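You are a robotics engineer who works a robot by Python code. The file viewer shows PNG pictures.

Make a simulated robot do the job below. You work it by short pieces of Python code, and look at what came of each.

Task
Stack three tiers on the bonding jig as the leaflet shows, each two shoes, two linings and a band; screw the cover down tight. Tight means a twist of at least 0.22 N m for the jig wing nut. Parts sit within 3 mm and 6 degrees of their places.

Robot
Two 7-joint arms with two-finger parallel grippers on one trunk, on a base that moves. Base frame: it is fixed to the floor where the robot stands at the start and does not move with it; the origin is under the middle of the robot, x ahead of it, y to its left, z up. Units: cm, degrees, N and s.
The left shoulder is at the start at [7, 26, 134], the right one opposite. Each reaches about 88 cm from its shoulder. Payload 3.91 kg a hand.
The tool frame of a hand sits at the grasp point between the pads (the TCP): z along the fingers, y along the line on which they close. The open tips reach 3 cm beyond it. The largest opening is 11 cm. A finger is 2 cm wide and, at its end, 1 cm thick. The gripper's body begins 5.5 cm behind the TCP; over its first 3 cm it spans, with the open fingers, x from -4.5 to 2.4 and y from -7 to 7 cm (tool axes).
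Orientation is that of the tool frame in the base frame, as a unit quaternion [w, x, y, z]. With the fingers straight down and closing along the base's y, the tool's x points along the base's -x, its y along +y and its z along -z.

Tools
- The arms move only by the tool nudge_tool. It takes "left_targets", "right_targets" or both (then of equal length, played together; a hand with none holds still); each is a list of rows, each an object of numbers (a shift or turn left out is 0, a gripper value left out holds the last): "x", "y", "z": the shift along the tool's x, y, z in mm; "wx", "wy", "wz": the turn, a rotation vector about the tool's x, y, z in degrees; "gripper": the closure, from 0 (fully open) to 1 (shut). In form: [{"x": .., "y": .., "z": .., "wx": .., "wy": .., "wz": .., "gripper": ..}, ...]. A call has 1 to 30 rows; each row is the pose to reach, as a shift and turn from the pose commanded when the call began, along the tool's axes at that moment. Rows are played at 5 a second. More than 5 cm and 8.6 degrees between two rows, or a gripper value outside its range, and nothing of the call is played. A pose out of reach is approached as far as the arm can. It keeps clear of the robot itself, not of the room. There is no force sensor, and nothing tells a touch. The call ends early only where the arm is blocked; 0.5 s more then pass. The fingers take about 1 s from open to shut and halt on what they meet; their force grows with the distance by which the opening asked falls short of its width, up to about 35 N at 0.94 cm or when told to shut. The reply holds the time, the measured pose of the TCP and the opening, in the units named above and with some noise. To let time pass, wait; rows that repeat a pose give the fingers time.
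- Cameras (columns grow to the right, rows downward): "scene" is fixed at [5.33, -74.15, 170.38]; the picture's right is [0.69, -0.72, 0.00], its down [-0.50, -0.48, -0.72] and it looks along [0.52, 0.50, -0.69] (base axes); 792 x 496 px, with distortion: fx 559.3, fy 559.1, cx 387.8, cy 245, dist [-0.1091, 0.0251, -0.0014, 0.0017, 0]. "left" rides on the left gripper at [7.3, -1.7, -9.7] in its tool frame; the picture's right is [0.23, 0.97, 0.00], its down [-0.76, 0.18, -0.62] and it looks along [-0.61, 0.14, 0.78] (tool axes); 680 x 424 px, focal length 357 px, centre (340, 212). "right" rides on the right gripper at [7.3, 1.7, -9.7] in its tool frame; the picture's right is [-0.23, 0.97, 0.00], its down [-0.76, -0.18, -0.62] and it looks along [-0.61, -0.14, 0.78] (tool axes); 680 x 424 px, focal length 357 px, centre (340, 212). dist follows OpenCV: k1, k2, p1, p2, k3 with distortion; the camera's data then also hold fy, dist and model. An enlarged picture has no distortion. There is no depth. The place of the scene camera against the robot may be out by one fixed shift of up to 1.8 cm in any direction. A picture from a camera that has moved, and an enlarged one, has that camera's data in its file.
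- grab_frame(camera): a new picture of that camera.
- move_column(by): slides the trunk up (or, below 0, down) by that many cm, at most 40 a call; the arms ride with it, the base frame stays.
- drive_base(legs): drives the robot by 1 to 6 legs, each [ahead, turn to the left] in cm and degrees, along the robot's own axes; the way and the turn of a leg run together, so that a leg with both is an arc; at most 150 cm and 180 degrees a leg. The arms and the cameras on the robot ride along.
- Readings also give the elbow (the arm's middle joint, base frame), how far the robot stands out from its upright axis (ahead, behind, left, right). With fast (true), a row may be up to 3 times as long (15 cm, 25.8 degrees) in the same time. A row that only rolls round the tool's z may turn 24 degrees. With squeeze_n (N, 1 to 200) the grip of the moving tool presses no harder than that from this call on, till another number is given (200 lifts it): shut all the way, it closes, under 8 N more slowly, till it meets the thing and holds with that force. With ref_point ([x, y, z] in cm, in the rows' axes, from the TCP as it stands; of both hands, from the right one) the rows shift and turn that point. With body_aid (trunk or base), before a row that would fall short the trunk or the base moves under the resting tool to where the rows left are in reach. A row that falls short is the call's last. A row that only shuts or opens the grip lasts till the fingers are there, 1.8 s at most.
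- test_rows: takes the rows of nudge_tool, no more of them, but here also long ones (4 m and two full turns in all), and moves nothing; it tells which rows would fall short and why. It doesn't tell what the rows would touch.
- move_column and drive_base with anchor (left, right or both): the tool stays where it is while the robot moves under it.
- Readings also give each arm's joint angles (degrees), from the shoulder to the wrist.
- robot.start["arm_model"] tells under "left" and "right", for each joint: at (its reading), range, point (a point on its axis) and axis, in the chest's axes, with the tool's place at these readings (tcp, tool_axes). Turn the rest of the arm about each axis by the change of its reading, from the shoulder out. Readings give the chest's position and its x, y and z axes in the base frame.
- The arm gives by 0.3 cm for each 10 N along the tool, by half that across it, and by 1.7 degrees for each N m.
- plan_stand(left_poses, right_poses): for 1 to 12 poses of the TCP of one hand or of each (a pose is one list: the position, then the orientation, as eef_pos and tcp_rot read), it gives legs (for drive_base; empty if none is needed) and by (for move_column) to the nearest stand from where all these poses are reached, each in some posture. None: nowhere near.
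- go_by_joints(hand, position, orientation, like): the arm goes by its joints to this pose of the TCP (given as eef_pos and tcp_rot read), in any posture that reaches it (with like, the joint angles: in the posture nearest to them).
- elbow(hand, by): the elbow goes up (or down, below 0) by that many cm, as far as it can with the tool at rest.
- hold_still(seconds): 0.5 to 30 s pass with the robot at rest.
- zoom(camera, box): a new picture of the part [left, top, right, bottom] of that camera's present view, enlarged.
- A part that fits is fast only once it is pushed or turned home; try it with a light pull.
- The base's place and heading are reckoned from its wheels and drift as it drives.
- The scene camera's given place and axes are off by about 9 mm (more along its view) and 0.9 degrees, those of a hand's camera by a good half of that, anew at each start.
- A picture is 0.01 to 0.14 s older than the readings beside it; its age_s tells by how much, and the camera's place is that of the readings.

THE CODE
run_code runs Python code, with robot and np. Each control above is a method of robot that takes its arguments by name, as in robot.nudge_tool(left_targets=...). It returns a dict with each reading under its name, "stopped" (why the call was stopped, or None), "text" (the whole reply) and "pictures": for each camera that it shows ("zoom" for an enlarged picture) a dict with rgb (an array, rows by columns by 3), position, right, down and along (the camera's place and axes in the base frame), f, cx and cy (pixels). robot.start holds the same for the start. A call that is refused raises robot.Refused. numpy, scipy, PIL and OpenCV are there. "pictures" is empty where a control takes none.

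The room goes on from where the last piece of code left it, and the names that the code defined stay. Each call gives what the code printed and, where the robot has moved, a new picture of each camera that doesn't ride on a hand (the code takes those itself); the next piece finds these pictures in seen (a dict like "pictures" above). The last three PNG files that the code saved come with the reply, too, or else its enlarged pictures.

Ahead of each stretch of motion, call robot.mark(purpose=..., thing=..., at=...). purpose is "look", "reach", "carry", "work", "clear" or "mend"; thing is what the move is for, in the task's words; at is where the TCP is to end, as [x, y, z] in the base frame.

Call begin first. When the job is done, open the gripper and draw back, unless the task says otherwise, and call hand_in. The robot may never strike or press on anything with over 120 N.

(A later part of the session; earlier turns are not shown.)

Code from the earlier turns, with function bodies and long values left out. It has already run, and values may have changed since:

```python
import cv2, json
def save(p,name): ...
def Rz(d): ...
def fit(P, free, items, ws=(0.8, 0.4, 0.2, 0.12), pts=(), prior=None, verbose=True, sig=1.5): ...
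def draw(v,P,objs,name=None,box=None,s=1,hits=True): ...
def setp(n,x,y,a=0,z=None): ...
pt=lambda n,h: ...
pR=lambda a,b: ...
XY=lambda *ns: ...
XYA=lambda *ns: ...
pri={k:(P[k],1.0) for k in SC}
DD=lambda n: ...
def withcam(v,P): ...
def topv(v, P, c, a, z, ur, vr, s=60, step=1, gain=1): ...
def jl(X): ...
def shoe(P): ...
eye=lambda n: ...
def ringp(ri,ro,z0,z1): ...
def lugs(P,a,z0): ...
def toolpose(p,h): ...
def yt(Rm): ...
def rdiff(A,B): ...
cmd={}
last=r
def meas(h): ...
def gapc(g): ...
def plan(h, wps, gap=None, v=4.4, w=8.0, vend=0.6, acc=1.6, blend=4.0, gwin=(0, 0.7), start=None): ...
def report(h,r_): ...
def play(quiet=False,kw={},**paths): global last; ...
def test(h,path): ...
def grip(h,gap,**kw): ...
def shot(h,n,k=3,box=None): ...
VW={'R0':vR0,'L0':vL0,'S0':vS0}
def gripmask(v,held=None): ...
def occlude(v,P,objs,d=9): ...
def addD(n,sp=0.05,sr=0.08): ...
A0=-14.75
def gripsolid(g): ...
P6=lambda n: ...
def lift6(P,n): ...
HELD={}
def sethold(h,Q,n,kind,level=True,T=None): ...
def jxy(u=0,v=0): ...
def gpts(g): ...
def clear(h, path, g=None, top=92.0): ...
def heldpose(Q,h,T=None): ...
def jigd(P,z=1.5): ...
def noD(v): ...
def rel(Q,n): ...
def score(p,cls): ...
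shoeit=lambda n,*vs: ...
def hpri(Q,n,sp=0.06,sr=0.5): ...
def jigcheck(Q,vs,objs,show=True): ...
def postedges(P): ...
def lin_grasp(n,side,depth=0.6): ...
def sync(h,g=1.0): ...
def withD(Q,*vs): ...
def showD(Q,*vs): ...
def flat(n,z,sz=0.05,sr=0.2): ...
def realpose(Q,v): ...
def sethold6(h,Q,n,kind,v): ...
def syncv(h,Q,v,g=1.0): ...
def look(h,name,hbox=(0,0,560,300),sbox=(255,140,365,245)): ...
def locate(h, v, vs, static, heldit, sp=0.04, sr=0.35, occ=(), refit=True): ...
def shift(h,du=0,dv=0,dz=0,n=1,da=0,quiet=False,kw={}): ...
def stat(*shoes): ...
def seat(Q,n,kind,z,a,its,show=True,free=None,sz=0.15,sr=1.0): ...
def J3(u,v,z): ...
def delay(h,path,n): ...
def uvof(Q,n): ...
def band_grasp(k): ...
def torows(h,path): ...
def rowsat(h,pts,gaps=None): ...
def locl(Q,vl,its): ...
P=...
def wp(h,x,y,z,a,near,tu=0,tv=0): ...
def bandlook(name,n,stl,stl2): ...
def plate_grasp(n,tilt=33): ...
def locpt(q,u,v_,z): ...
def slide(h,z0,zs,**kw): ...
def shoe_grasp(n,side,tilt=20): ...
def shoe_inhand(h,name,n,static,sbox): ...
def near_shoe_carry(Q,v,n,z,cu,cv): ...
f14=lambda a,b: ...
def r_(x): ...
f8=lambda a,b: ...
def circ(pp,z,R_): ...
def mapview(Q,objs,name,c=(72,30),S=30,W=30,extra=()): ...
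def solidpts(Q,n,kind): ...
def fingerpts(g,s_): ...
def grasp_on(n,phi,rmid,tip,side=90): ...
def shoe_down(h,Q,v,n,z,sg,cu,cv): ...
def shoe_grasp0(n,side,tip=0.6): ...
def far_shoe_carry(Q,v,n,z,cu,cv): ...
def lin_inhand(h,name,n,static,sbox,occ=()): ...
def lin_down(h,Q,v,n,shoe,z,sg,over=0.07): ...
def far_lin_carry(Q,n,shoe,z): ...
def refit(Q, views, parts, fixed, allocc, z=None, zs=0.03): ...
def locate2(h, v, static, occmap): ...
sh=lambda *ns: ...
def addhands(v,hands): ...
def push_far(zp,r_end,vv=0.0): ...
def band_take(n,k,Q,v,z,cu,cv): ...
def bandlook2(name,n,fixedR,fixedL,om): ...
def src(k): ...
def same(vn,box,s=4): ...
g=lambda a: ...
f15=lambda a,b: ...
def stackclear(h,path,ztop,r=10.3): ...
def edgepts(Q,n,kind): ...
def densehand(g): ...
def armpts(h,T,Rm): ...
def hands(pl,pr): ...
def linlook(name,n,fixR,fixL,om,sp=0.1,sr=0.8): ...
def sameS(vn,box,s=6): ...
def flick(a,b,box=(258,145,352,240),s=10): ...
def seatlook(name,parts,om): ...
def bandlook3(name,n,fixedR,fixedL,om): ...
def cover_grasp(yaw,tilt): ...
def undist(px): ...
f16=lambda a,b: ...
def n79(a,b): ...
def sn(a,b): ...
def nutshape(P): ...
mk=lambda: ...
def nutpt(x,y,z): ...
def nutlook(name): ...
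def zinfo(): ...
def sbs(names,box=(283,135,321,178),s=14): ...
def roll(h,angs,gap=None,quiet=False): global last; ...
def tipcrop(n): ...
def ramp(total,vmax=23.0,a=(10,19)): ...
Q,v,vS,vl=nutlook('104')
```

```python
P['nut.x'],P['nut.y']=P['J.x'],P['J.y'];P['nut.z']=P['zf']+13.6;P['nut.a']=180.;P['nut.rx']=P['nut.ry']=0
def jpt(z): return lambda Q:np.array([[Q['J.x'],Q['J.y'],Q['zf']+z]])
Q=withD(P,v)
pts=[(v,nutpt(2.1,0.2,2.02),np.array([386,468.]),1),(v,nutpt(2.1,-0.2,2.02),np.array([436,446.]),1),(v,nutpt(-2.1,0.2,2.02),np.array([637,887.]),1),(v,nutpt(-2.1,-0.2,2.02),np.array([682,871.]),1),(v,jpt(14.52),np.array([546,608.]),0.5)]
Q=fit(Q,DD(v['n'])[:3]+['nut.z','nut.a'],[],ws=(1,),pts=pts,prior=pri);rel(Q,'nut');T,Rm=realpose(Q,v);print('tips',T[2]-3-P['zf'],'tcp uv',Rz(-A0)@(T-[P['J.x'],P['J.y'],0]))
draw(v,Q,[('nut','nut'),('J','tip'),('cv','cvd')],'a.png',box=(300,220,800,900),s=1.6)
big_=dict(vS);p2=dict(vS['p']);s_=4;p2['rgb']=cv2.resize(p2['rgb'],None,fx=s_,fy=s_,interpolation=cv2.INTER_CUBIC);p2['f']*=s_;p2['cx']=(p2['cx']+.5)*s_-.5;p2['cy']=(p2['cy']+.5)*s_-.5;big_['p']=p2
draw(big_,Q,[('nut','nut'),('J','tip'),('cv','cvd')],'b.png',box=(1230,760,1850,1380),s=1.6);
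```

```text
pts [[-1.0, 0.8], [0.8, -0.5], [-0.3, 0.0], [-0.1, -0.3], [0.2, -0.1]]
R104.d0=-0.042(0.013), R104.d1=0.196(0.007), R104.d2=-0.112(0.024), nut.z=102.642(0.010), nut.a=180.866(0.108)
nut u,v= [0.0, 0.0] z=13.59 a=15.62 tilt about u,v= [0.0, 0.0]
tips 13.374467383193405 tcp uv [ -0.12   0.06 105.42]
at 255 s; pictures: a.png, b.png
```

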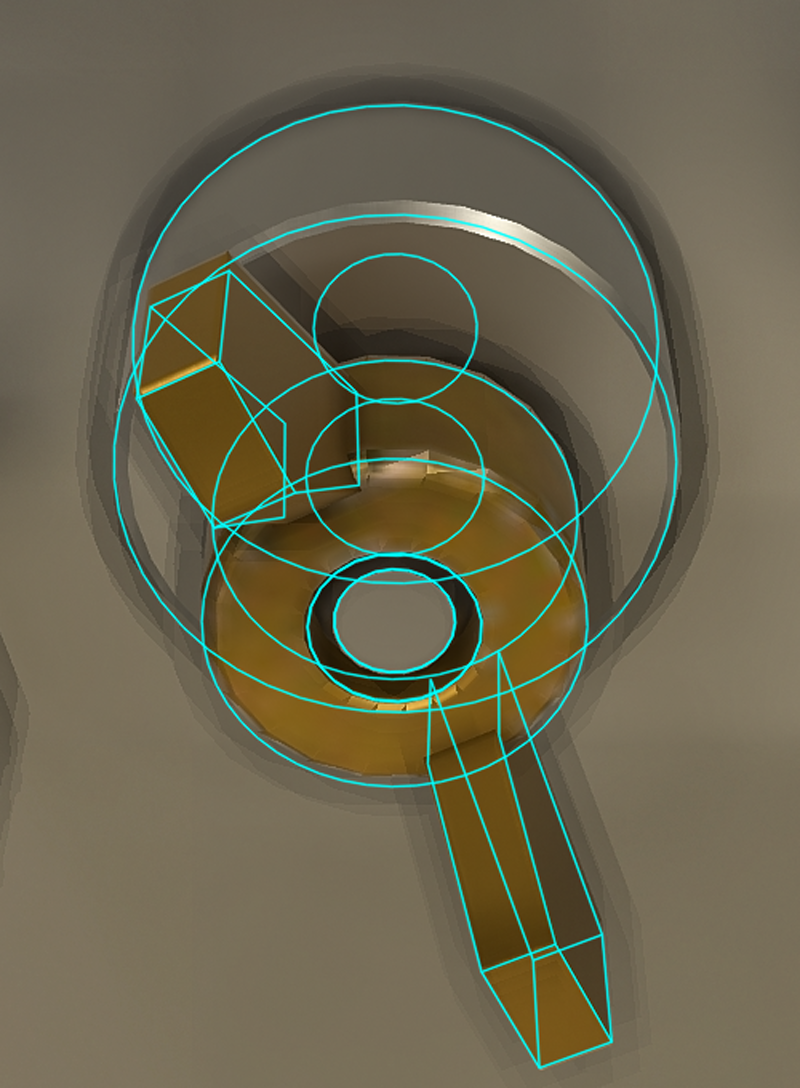

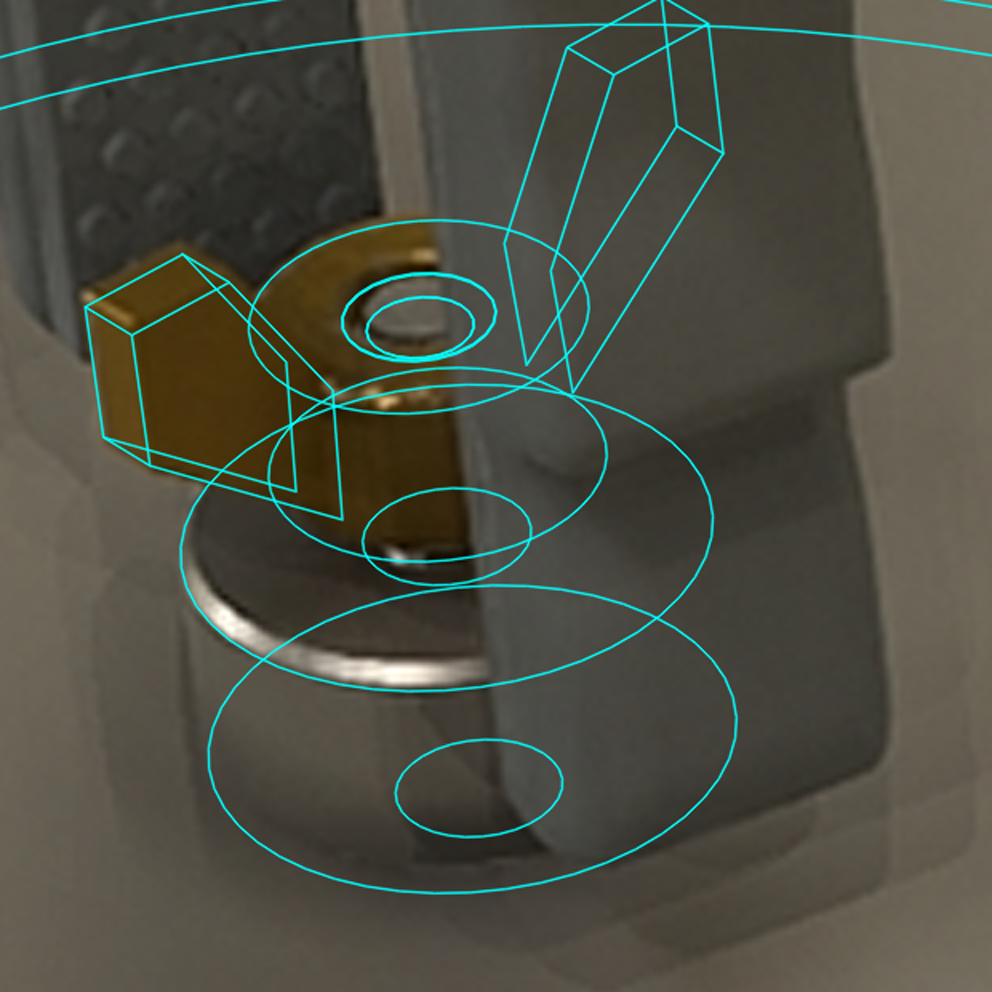

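```python
def stroke(cw,back,name):
    grip('right',0)
    if not 1.6<last['right_finger_gap']<2.1: print('odd gap');return None
    roll('right',ramp(cw));v1=shot('right','E'+name,5,[280,100,416,215])
    if back:
        grip('right',5.0);roll('right',ramp(-back))
    return v1
v1=stroke(354,350,'105')
Q,v,vS,vl=nutlook('105')
save(np.hstack([np.clip(same(n,(295,110,385,235),7)*1.2,0,255).astype(np.uint8) for n in('E105','R105')]),'a.png');sbs(['S104','S105'])
```

```text
right t 255.5 stopped None cmd [ 64.92   6.89 105.48] cam-cmd [ 0.06  0.11 -0.06] [-0.15 -0.05 -0.19] eef-cmd [ 0.01  0.16 -0.31] [-0.23  0.01 -0.12] gap 2.75 q [113.5, -8.5, -131.9, 94.8, -43.2, 19.8, -168.8] chestz 133.48
odd gap
Traceback (most recent call last):
  File "code173", line 10, in <module>
    save(np.hstack([np.clip(same(n,(295,110,385,235),7)*1.2,0,255).astype(np.uint8) for n in('E105','R105')]),'a.png');sbs(['S104','S105'])
                            ~~~~^^^^^^^^^^^^^^^^^^^^^^^
  File "code115", line 3, in same
    p=VW[vn]['p'];k=p['f']/357.0;ox=340-p['cx']/k;oy=212-p['cy']/k
      ~~^^^^
KeyError: 'E105'
at 255 s; pictures: scene, 2322_zoom.png, 2323_zoom.png, 2324_zoom.png
```

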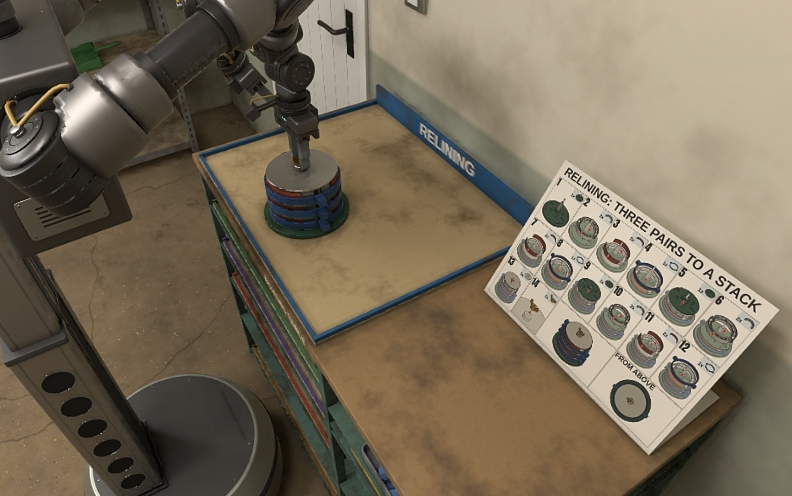

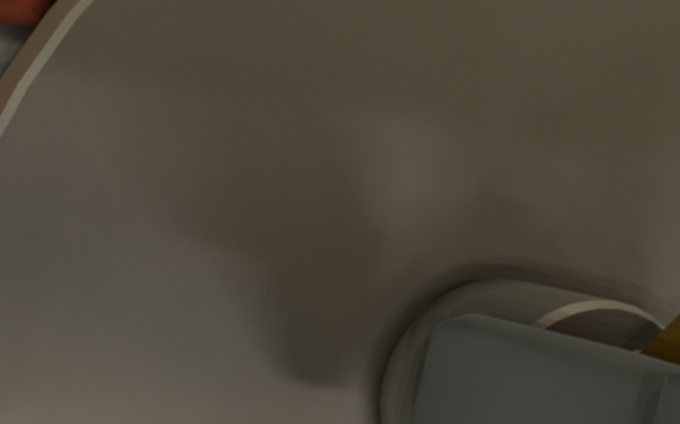

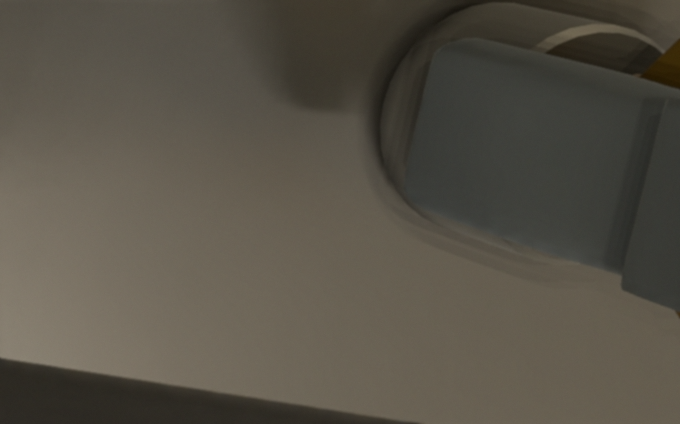

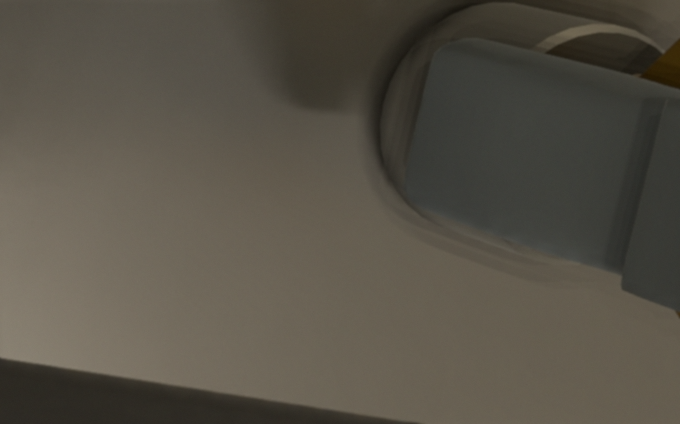

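```python
save(VW['R105']['p']['rgb'][200:,150:950],'a.png');sbs(['S104','S105'])
```

```text
at 255 s; pictures: a.png, b.png
```

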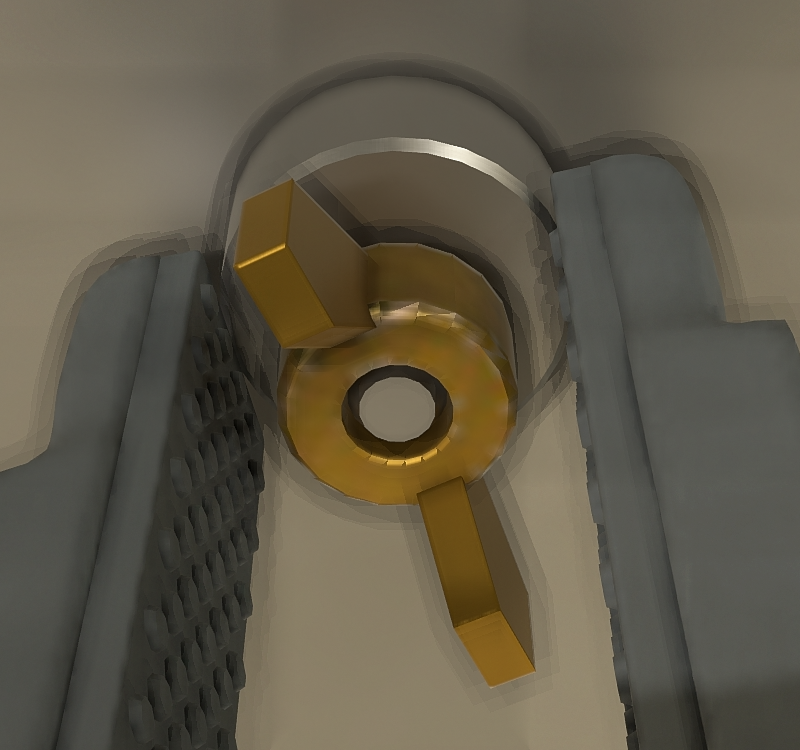

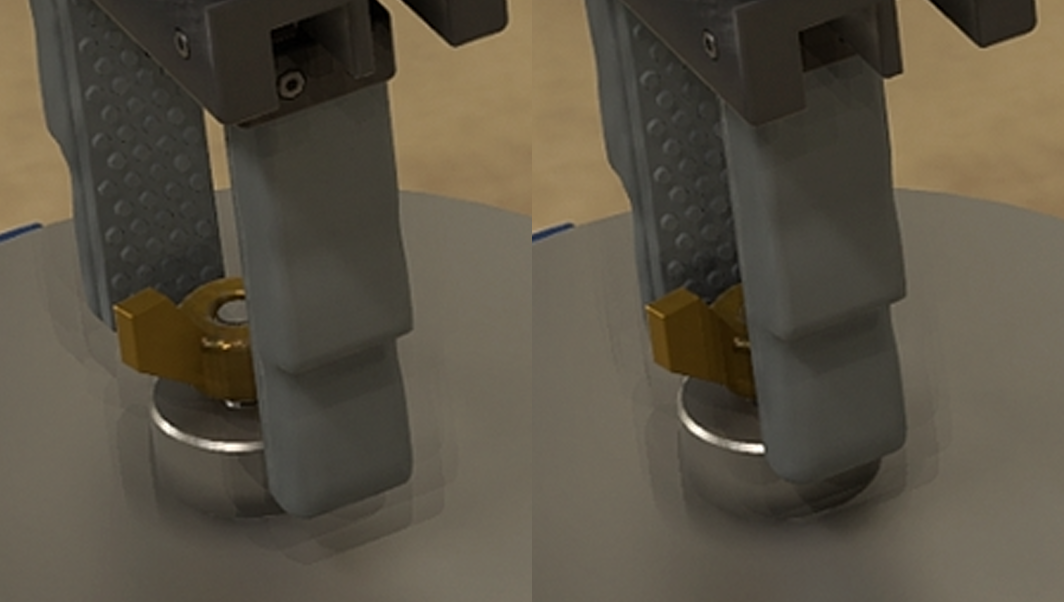

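```python
c=cmd['right'];Tn=c['T']+[0,0,0.35]+Rz(A0)@[0.05,-0.03,0]
robot.mark(purpose='mend',thing='wing nut',at=list(Tn))
play(right=rowsat('right',[c['T'],Tn],gaps=[3.4,3.4]))
robot.mark(purpose='work',thing='wing nut',at=list(Tn))
v1=stroke(354,350,'106')
Q,v,vS,vl=nutlook('106')
save(np.hstack([np.clip(same(n,(295,110,385,235),7)*1.2,0,255).astype(np.uint8) for n in('E106','R106') if n in VW]),'a.png');sbs(['S104','S106'])
```

```text
right t 256.5 stopped None cmd [ 64.96   6.85 105.83] cam-cmd [0.01 0.06 0.07] [-0.16  0.03 -0.32] eef-cmd [-0.09  0.24 -0.25] [-0.11  0.11 -0.24] gap 3.35 q [113.9, -8.4, -131.7, 94.9, -43.3, 20.2, -168.7] chestz 133.48
right t 257.2 stopped None cmd [ 64.96   6.85 105.83] cam-cmd [0.03 0.03 0.06] [-0.22  0.06 -0.36] eef-cmd [-0.07  0.21 -0.26] [-0.11  0.11 -0.24] gap 1.74 q [113.9, -8.4, -131.7, 94.8, -43.3, 20.2, -168.8] chestz 133.48
right t 261.1 stopped None cmd [ 64.96   6.85 105.83] cam-cmd [ 0.09  0.14 -0.21] [-0.09 -0.01 -0.35] eef-cmd [ 0.15  0.22 -0.32] [-0.13 -0.12 -0.37] gap 1.67 q [97.9, -0.4, -104.9, 90.2, -75.0, 7.8, 173.1] chestz 133.44
right t 261.9 stopped None cmd [ 64.96   6.85 105.83] cam-cmd [ 0.08  0.01 -0.13] [-0.12 -0.04  0.07] eef-cmd [ 0.04  0.05 -0.37] [-0.01 -0.13  0.21] gap 4.98 q [98.0, -0.3, -104.9, 90.2, -75.0, 7.8, 172.6] chestz 133.42
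right t 265.7 stopped None cmd [ 64.96   6.85 105.83] cam-cmd [-0.13  0.11 -0.  ] [-0.26 -0.01  0.25] eef-cmd [ 0.02  0.07 -0.23] [-0.23  0.01  0.42] gap 4.98 q [113.2, -7.8, -130.4, 94.8, -45.0, 19.6, -165.9] chestz 133.53
at 266 s; pictures: scene, a.png, b.png
```

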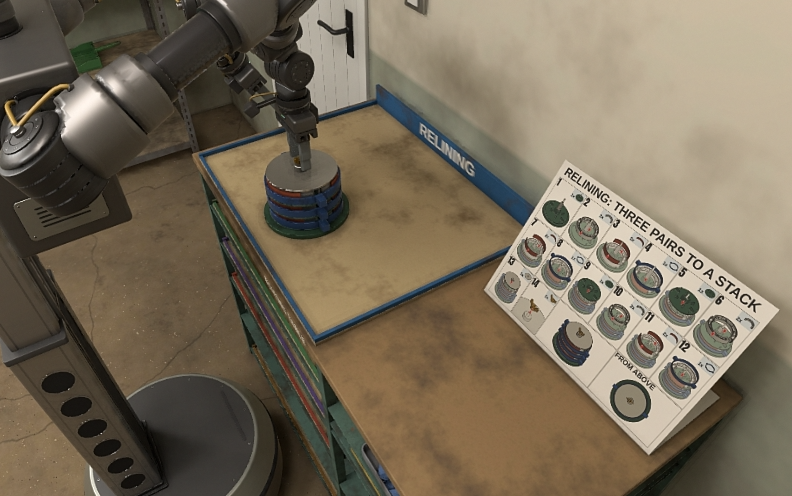

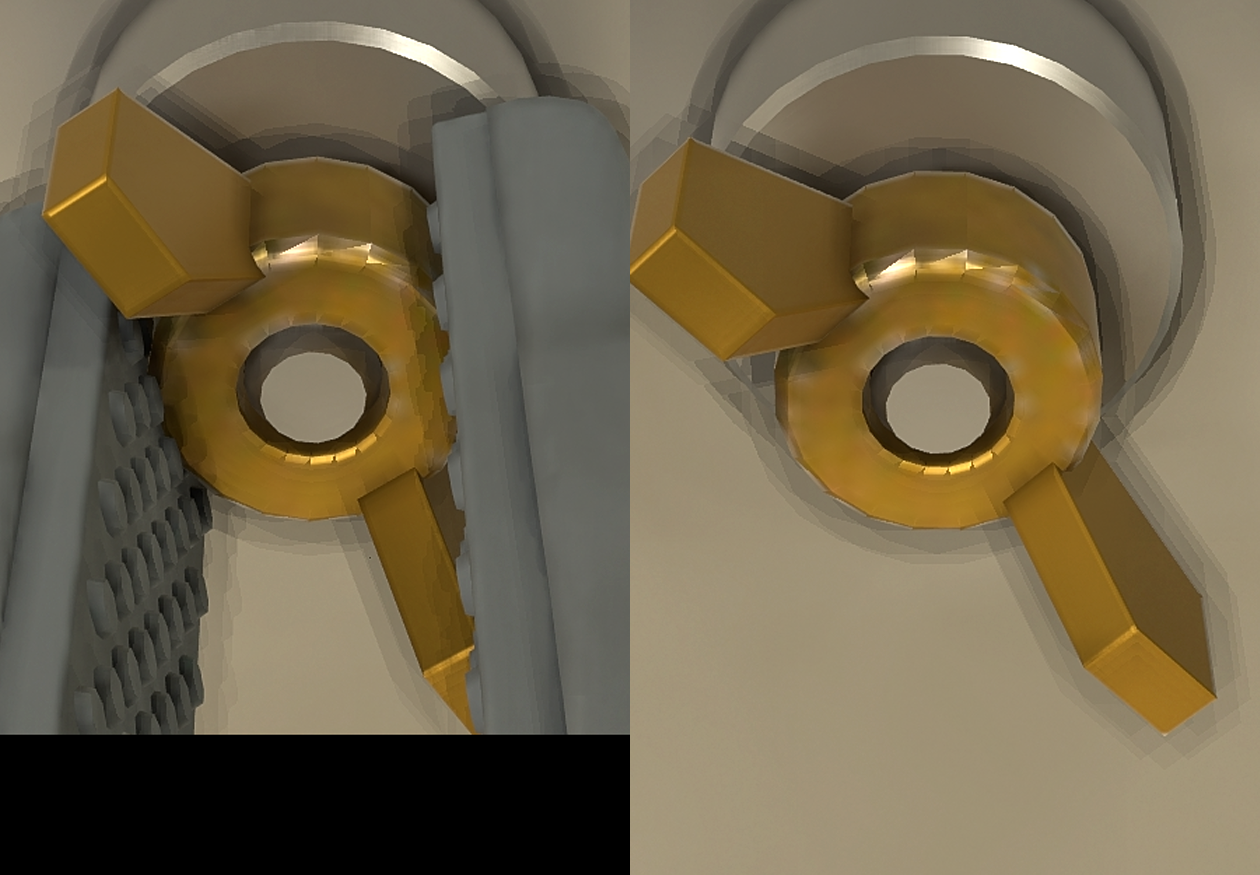

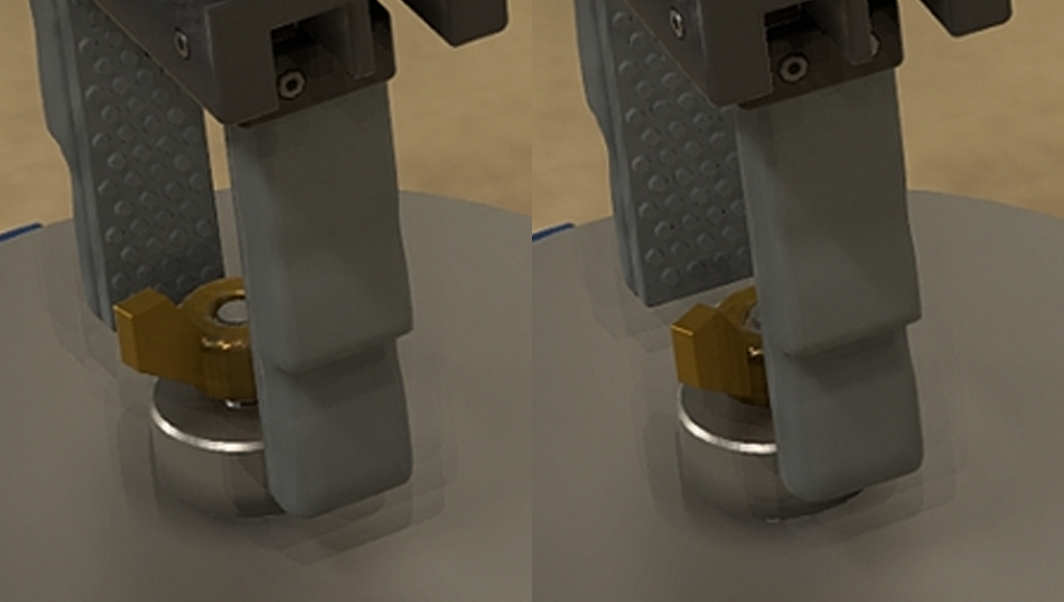

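```python
def nutfit(vn,px,a0,z0=13.45,box=(295,110),s=7,xo=0):
    v=VW[vn];p=v['p'];k=p['f']/357.0;cv_=lambda a:np.array([(box[0]+(a[0]-xo)/s-340)*k+p['cx'],(box[1]+a[1]/s-212)*k+p['cy']])
    Q=withD(P,v);Q['nut.a']=a0;Q['nut.z']=P['zf']+z0
    loc={'f+':(2.1,0.2,2.02),'f-':(2.1,-0.2,2.02),'b+':(-2.1,0.2,2.02),'b-':(-2.1,-0.2,2.02),'fi+':(1.4,0.2,2.02),'fi-':(1.4,-0.2,2.02),'bi+':(-1.4,0.2,2.02),'bi-':(-1.4,-0.2,2.02)}
    pts=[(v,jpt(14.52) if k_=='tip' else nutpt(*loc[k_]),cv_(a),0.5 if k_=='tip' else 1) for k_,a in px.items()]
    Q=fit(Q,DD(vn)[:3]+['nut.z','nut.a'],[],ws=(1,),pts=pts,prior=pri);T,Rm=realpose(Q,v);y=yt(Rm)[0]
    print('nut z %.3f a %.1f delta %.1f'%(Q['nut.z']-P['zf'],Q['nut.a'],(Q['nut.a']-y+90)%180-90),'tcp',Rz(-A0)@(T-[P['J.x'],P['J.y'],P['zf']]));return Q
Q=nutfit('R106',{'f+':(630,273),'f-':(677,230),'b+':(1164,735),'b-':(1217,697),'bi+':(1086,666),'bi-':(1135,628),'tip':(938,408)},196,xo=630)
Qe=nutfit('E106',{'f+':(46,216),'f-':(107,176),'fi+':(128,317),'fi-':(188,281),'bi+':(425,673),'tip':(312,397)},196)
print(cmd['right']['yaw'])
fit.M=[];draw(VW['R106'],Q,[('nut','nut'),('J','tip'),('cv','cvd')],'a.png',box=(280,220,820,900),s=1.4);
```

```text
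pts [[-3.1, 3.3], [0.8, -1.0], [-0.3, -0.6], [-0.9, 0.0], [-1.6, 0.3], [0.7, -0.3], [1.0, -0.1]]
R106.d0=0.046(0.013), R106.d1=0.142(0.008), R106.d2=-0.105(0.025), nut.z=102.503(0.010), nut.a=195.185(0.116)
nut z 13.455 a 195.2 delta 31.0 tcp [-0.15  0.08 16.68]

pts [[-1.9, 0.6], [-0.1, -0.3], [-0.3, 0.9], [1.7, -1.3], [-1.9, -0.1], [0.5, 0.0]]
E106.d0=-0.071(0.016), E106.d1=0.025(0.007), E106.d2=0.017(0.029), nut.z=102.481(0.011), nut.a=194.887(0.156)
nut z 13.434 a 194.9 delta 21.3 tcp [-0.03  0.02 16.59]
163.94981181453178
at 266 s; pictures: a.png
```

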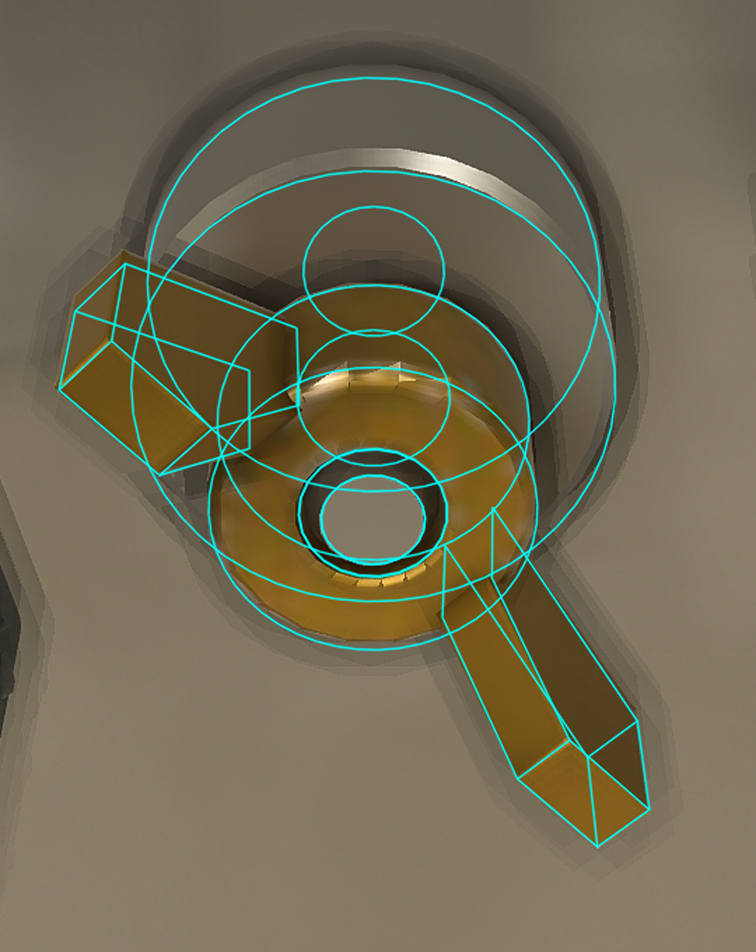

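```python
v1=stroke(350,0,'107')
vS=shot('scene','S107',6,[265,125,345,195]);VW['F107']=shot('right','F107',5,[270,95,406,250])
save(np.clip(same('F107',(280,105,400,235),7)*1.2,0,255).astype(np.uint8),'a.png');sbs(['S106','S107'])
```

```text
right t 266.5 stopped None cmd [ 64.96   6.85 105.83] cam-cmd [0.03 0.2  0.05] [-0.24  0.05 -0.19] eef-cmd [ 0.15  0.23 -0.21] [-0.33  0.14 -0.16] gap 1.74 q [113.2, -7.9, -130.4, 94.6, -45.2, 19.8, -165.5] chestz 133.53
right t 270.8 stopped None cmd [ 64.96   6.85 105.83] cam-cmd [-0.06  0.07 -0.21] [-0.03  0.22  0.03] eef-cmd [-0.01  0.18 -0.24] [-0.11  0.22  0.09] gap 1.74 q [97.5, -0.5, -105.0, 89.8, -74.9, 7.7, 172.5] chestz 133.69
at 271 s; pictures: scene, a.png, b.png
```

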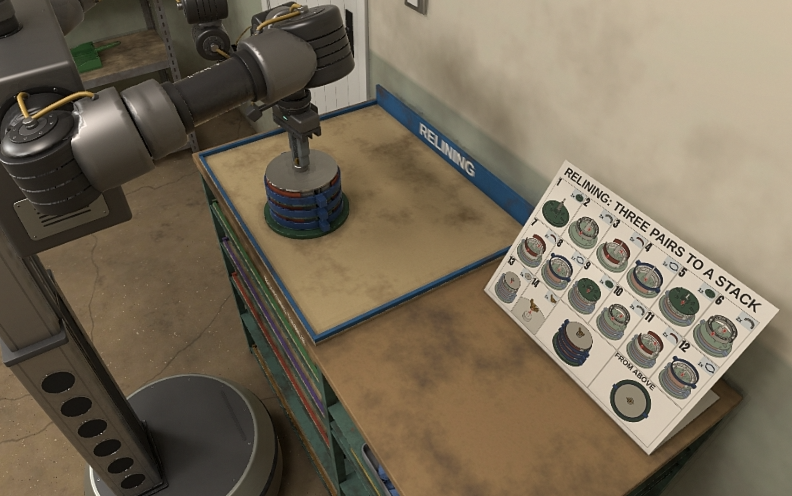

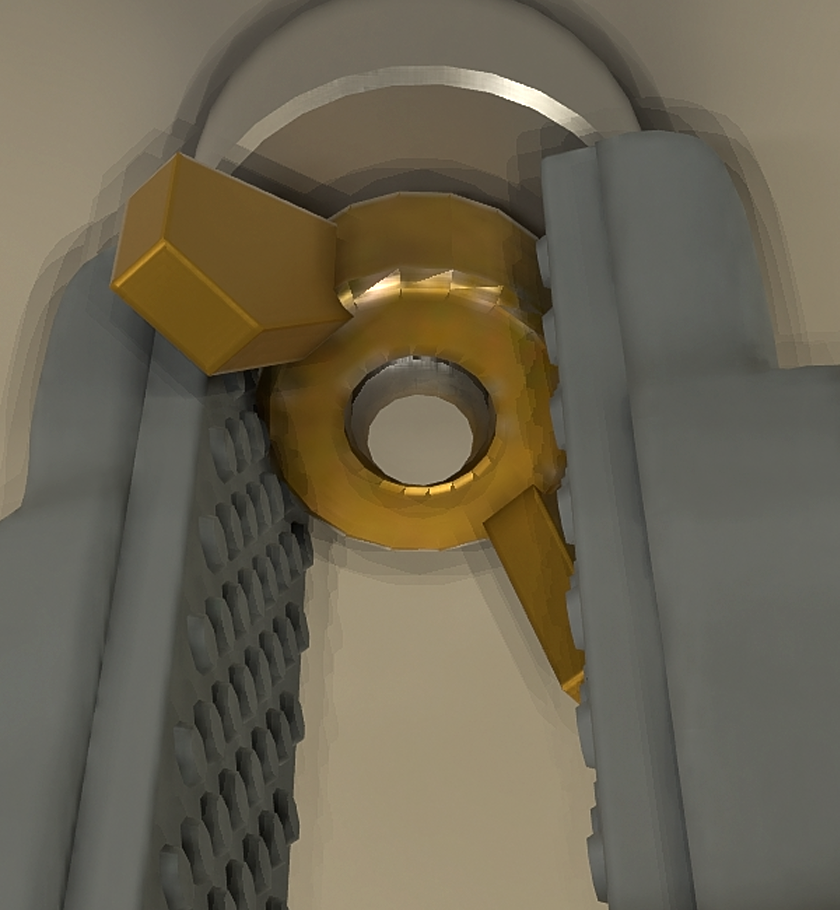

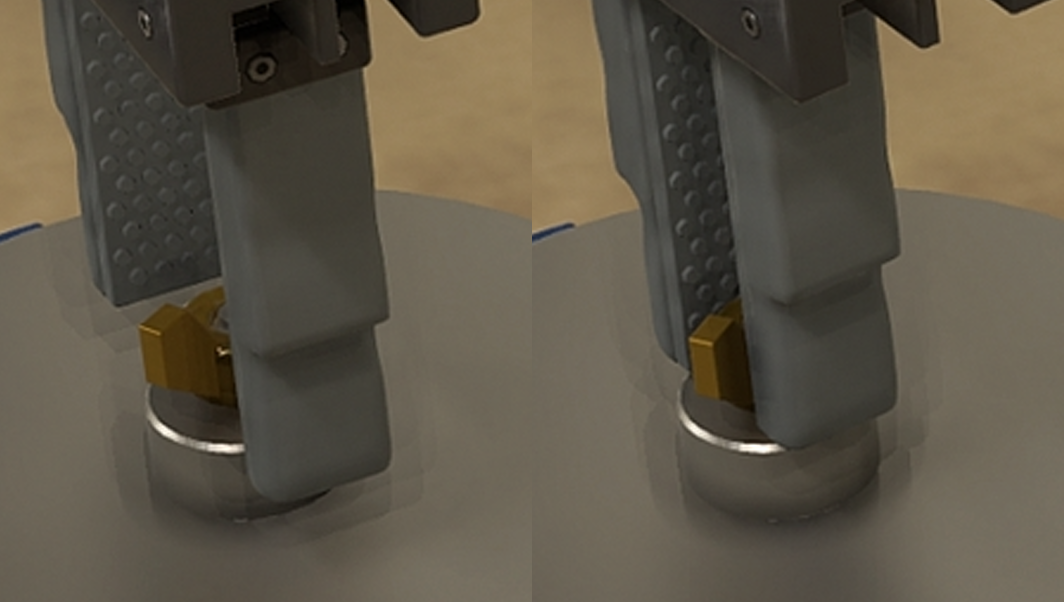

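```python
Qe=nutfit('F107',{'f+':(112,287),'f-':(164,242),'fi+':(209,374),'fi-':(261,329),'bi+':(562,688),'tip':(420,440)},205,13.3,box=(280,105))
fit.M=[];draw(VW['F107'],Qe,[('nut','nut'),('J','tip'),('cv','cvd')],'a.png',s=1.4);
for yy in(-355,-360):print(robot.test_rows(right_targets=[{'wz':float(a)} for a in ramp(yy)])['text'])
print(robot.start['arm_model']['right'][6] if isinstance(robot.start['arm_model']['right'],list) else robot.start['arm_model']['right'])
```

```text
pts [[-1.1, 0.8], [0.1, -1.9], [0.3, 1.2], [1.5, 0.2], [-0.3, -0.6], [-0.1, -0.0]]
F107.d0=0.041(0.016), F107.d1=0.086(0.007), F107.d2=-0.011(0.029), nut.z=102.356(0.011), nut.a=204.035(0.160)
nut z 13.308 a 204.0 delta 30.1 tcp [-0.06  0.01 16.56]
every row is in reach
every row is in reach
{'at': [119.6, 15.81, -84.09, 125.5, -83.65, 31.11, -157.05], 'range': [[-66.0, 170.0], [-23.0, 147.0], [-147.0, 147.0], [2.0, 144.0], [-84.0, 84.0], [-115.0, 115.0], [-172.0, 172.0]], 'point': [[6.98, -18.79, 0.01], [6.98, -26.03, 0.01], [16.47, -29.12, 5.4], [39.2, -33.37, 18.69], [33.86, -10.58, 18.11], [37.55, -9.01, 11.48], [37.55, -9.01, 5.98]], 'axis': [[0.0, -1.0, -0.0001], [0.4942, 0.0001, -0.8694], [0.8365, -0.2726, 0.4754], [-0.516, -0.0992, 0.8509], [0.7883, 0.3338, 0.5169], [-0.3903, 0.9207, 0.0007], [0.0, 0.0007, -1.0]], 'slides': [False, False, False, False, False, False, False], 'tcp': [37.55, -9.0, -7.52], 'tool_axes': [[-1.0, -0.0004, 0.0], [-0.0004, 1.0, 0.0007], [0.0, 0.0007, -1.0]]}
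at 271 s; pictures: scene, a.png
```

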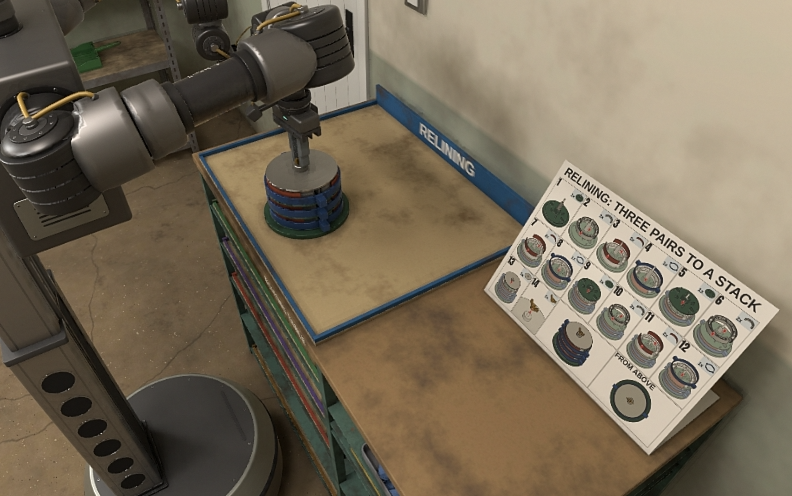

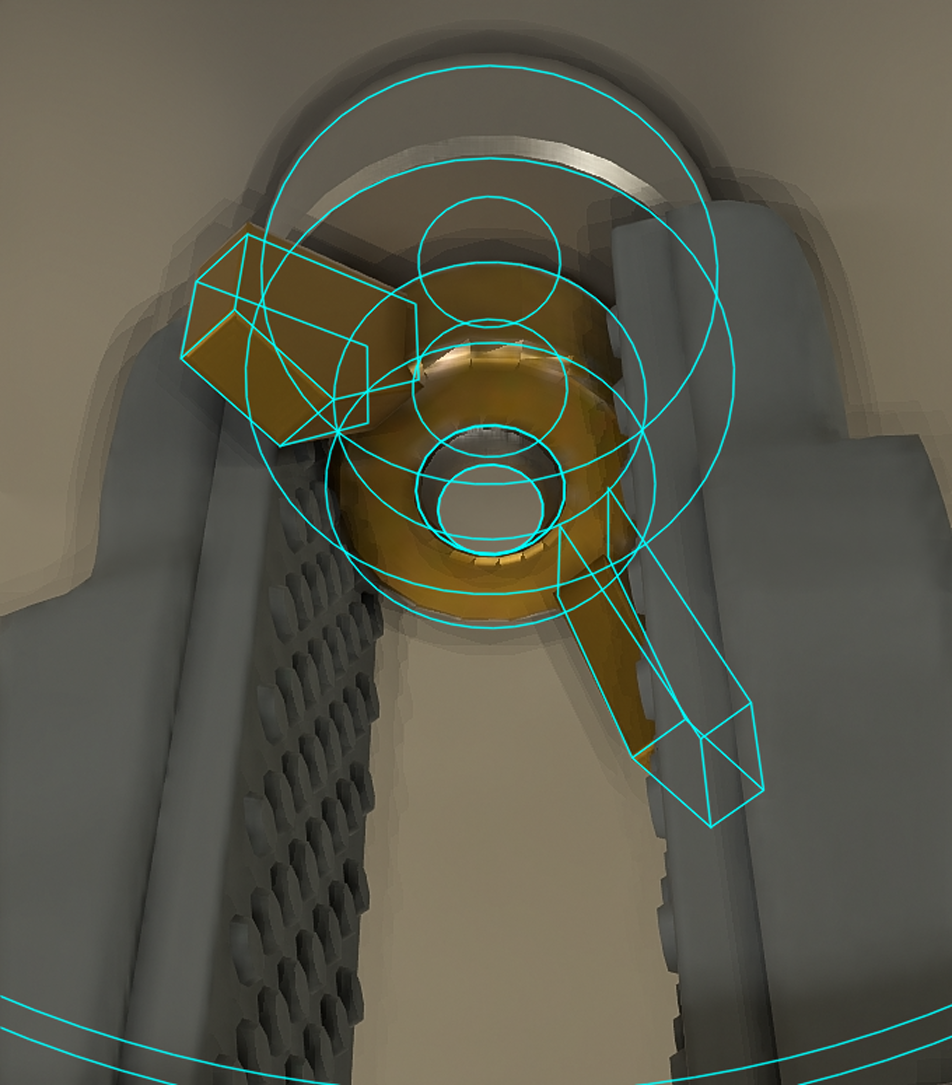

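```python
grip('right',5.0);roll('right',ramp(-354))
v1=stroke(350,0,'108')
vS=shot('scene','S108',6,[265,125,345,195]);VW['F108']=shot('right','F108',5,[270,95,406,250])
save(np.clip(same('F108',(280,105,400,235),7)*1.2,0,255).astype(np.uint8),'a.png');sbs(['S107','S108'])
```

```text
right t 272.4 stopped None cmd [ 64.96   6.85 105.83] cam-cmd [ 0.01  0.02 -0.12] [-0.07  0.11 -0.03] eef-cmd [ 0.12  0.09 -0.25] [-0.11  0.22  0.09] gap 5.02 q [97.5, -0.4, -105.0, 89.8, -75.0, 7.8, 172.4] chestz 133.69
right t 276.1 stopped None cmd [ 64.96   6.85 105.83] cam-cmd [-0.06  0.04  0.1 ] [-0.06 -0.17 -0.04] eef-cmd [ 0.06  0.19 -0.19] [-0.13 -0.12  0.23] gap 5.02 q [115.1, -8.9, -133.2, 95.5, -41.1, 20.6, -168.1] chestz 133.37
right t 277.1 stopped None cmd [ 64.96   6.85 105.83] cam-cmd [-0.07  0.05  0.08] [-0.04 -0.19 -0.02] eef-cmd [ 0.06  0.19 -0.21] [-0.13 -0.12  0.23] gap 1.74 q [115.1, -8.9, -133.2, 95.5, -41.1, 20.5, -168.1] chestz 133.37
right t 281.0 stopped None cmd [ 64.96   6.85 105.83] cam-cmd [ 0.08  0.02 -0.09] [ 0.02 -0.07 -0.17] eef-cmd [ 0.06  0.23 -0.22] [-0.    0.11 -0.01] gap 1.74 q [99.9, -1.0, -109.1, 90.9, -70.4, 9.6, 170.2] chestz 133.82
at 281 s; pictures: scene, a.png, b.png
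```

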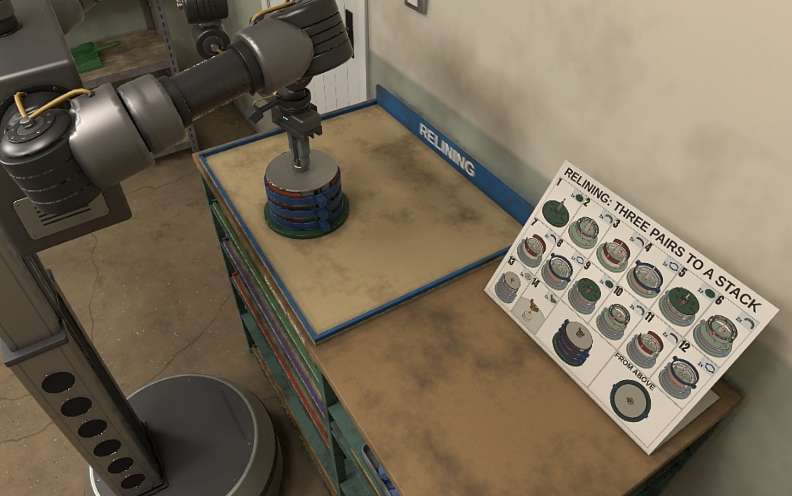

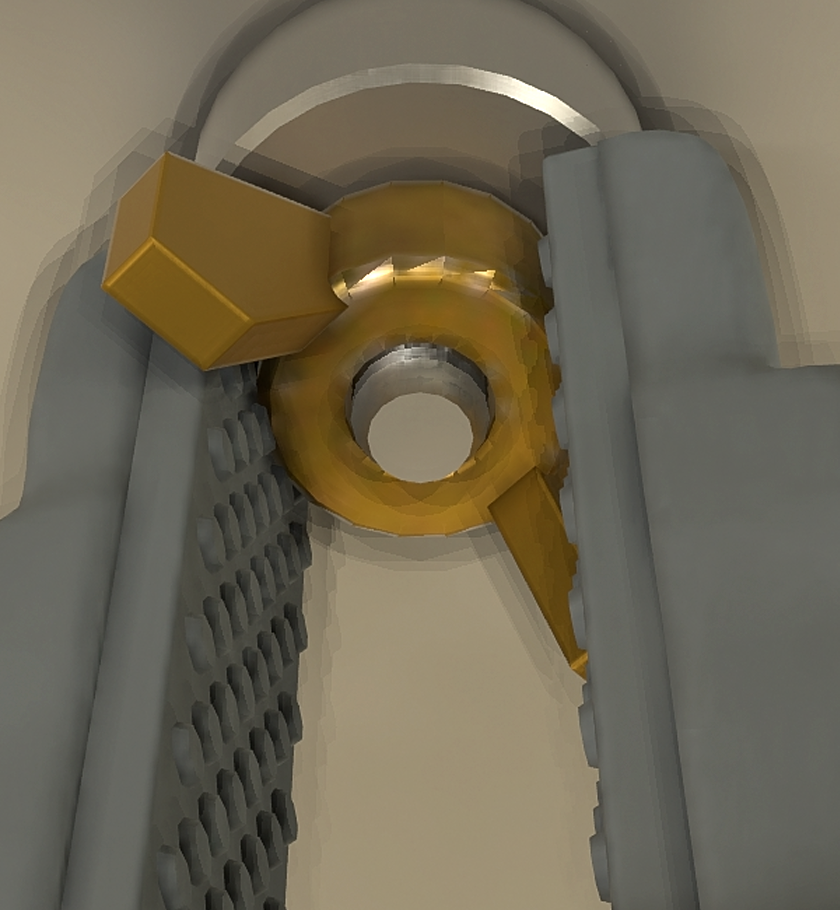

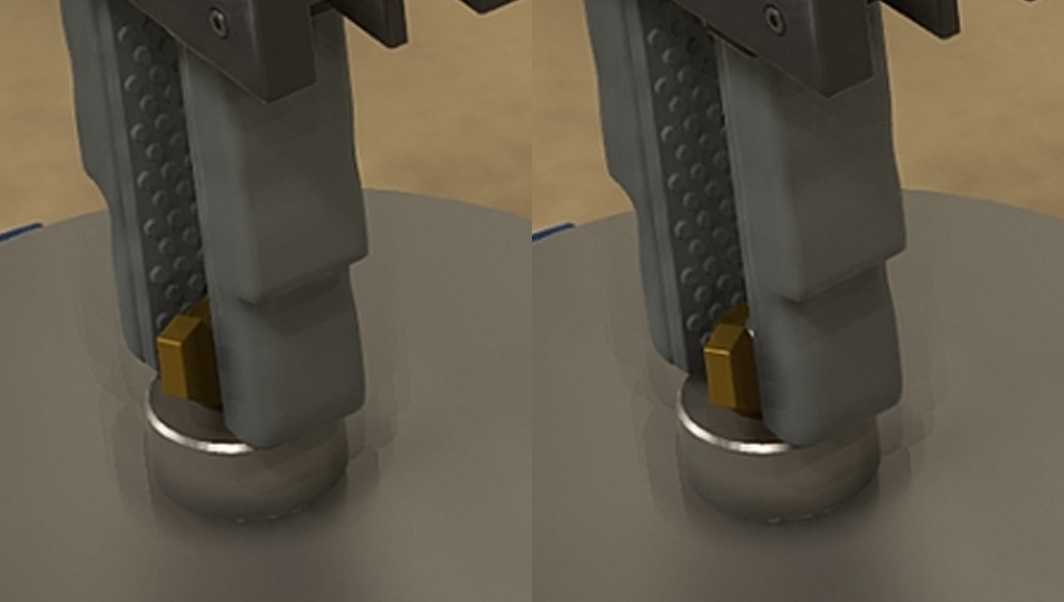

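```python
Qe=nutfit('F108',{'f+':(103,285),'f-':(152,239),'fi+':(203,369),'fi-':(251,320),'bi+':(570,666),'tip':(420,438)},212,13.2,box=(280,105))
grip('right',5.0);roll('right',ramp(-232))
Q,v,vS,vl=nutlook('109')
save(np.clip(same('R109',(280,105,400,235),7)*1.2,0,255).astype(np.uint8),'a.png');save(sameS('S109',(287,148,317,178),30),'b.png');draw(vl,Q,[],'c.png',s=1.0);
```

```text
pts [[-1.1, 1.2], [-0.0, -2.1], [0.6, 0.3], [2.5, 0.8], [-0.1, -0.6], [-0.2, -0.1]]
F108.d0=-0.087(0.016), F108.d1=0.132(0.006), F108.d2=-0.146(0.029), nut.z=102.214(0.011), nut.a=210.441(0.165)
nut z 13.167 a 210.4 delta 32.7 tcp [-0.05  0.   16.55]
right t 281.7 stopped None cmd [ 64.96   6.85 105.83] cam-cmd [-0.01 -0.09  0.06] [-0.05  0.   -0.21] eef-cmd [ 0.01  0.12 -0.2 ] [-0.    0.11 -0.01] gap 5.03 q [100.0, -1.0, -109.1, 91.0, -70.5, 9.7, 170.3] chestz 133.81
right t 284.5 stopped None cmd [ 64.96   6.85 105.83] cam-cmd [ 0.06  0.05 -0.04] [0.05 0.05 0.18] eef-cmd [ 0.03  0.21 -0.25] [-0.02  0.04  0.36] gap 5.03 q [110.9, -6.0, -126.5, 94.2, -49.9, 18.1, -54.1] chestz 133.51
at 285 s; pictures: scene, a.png, b.png, c.png
```

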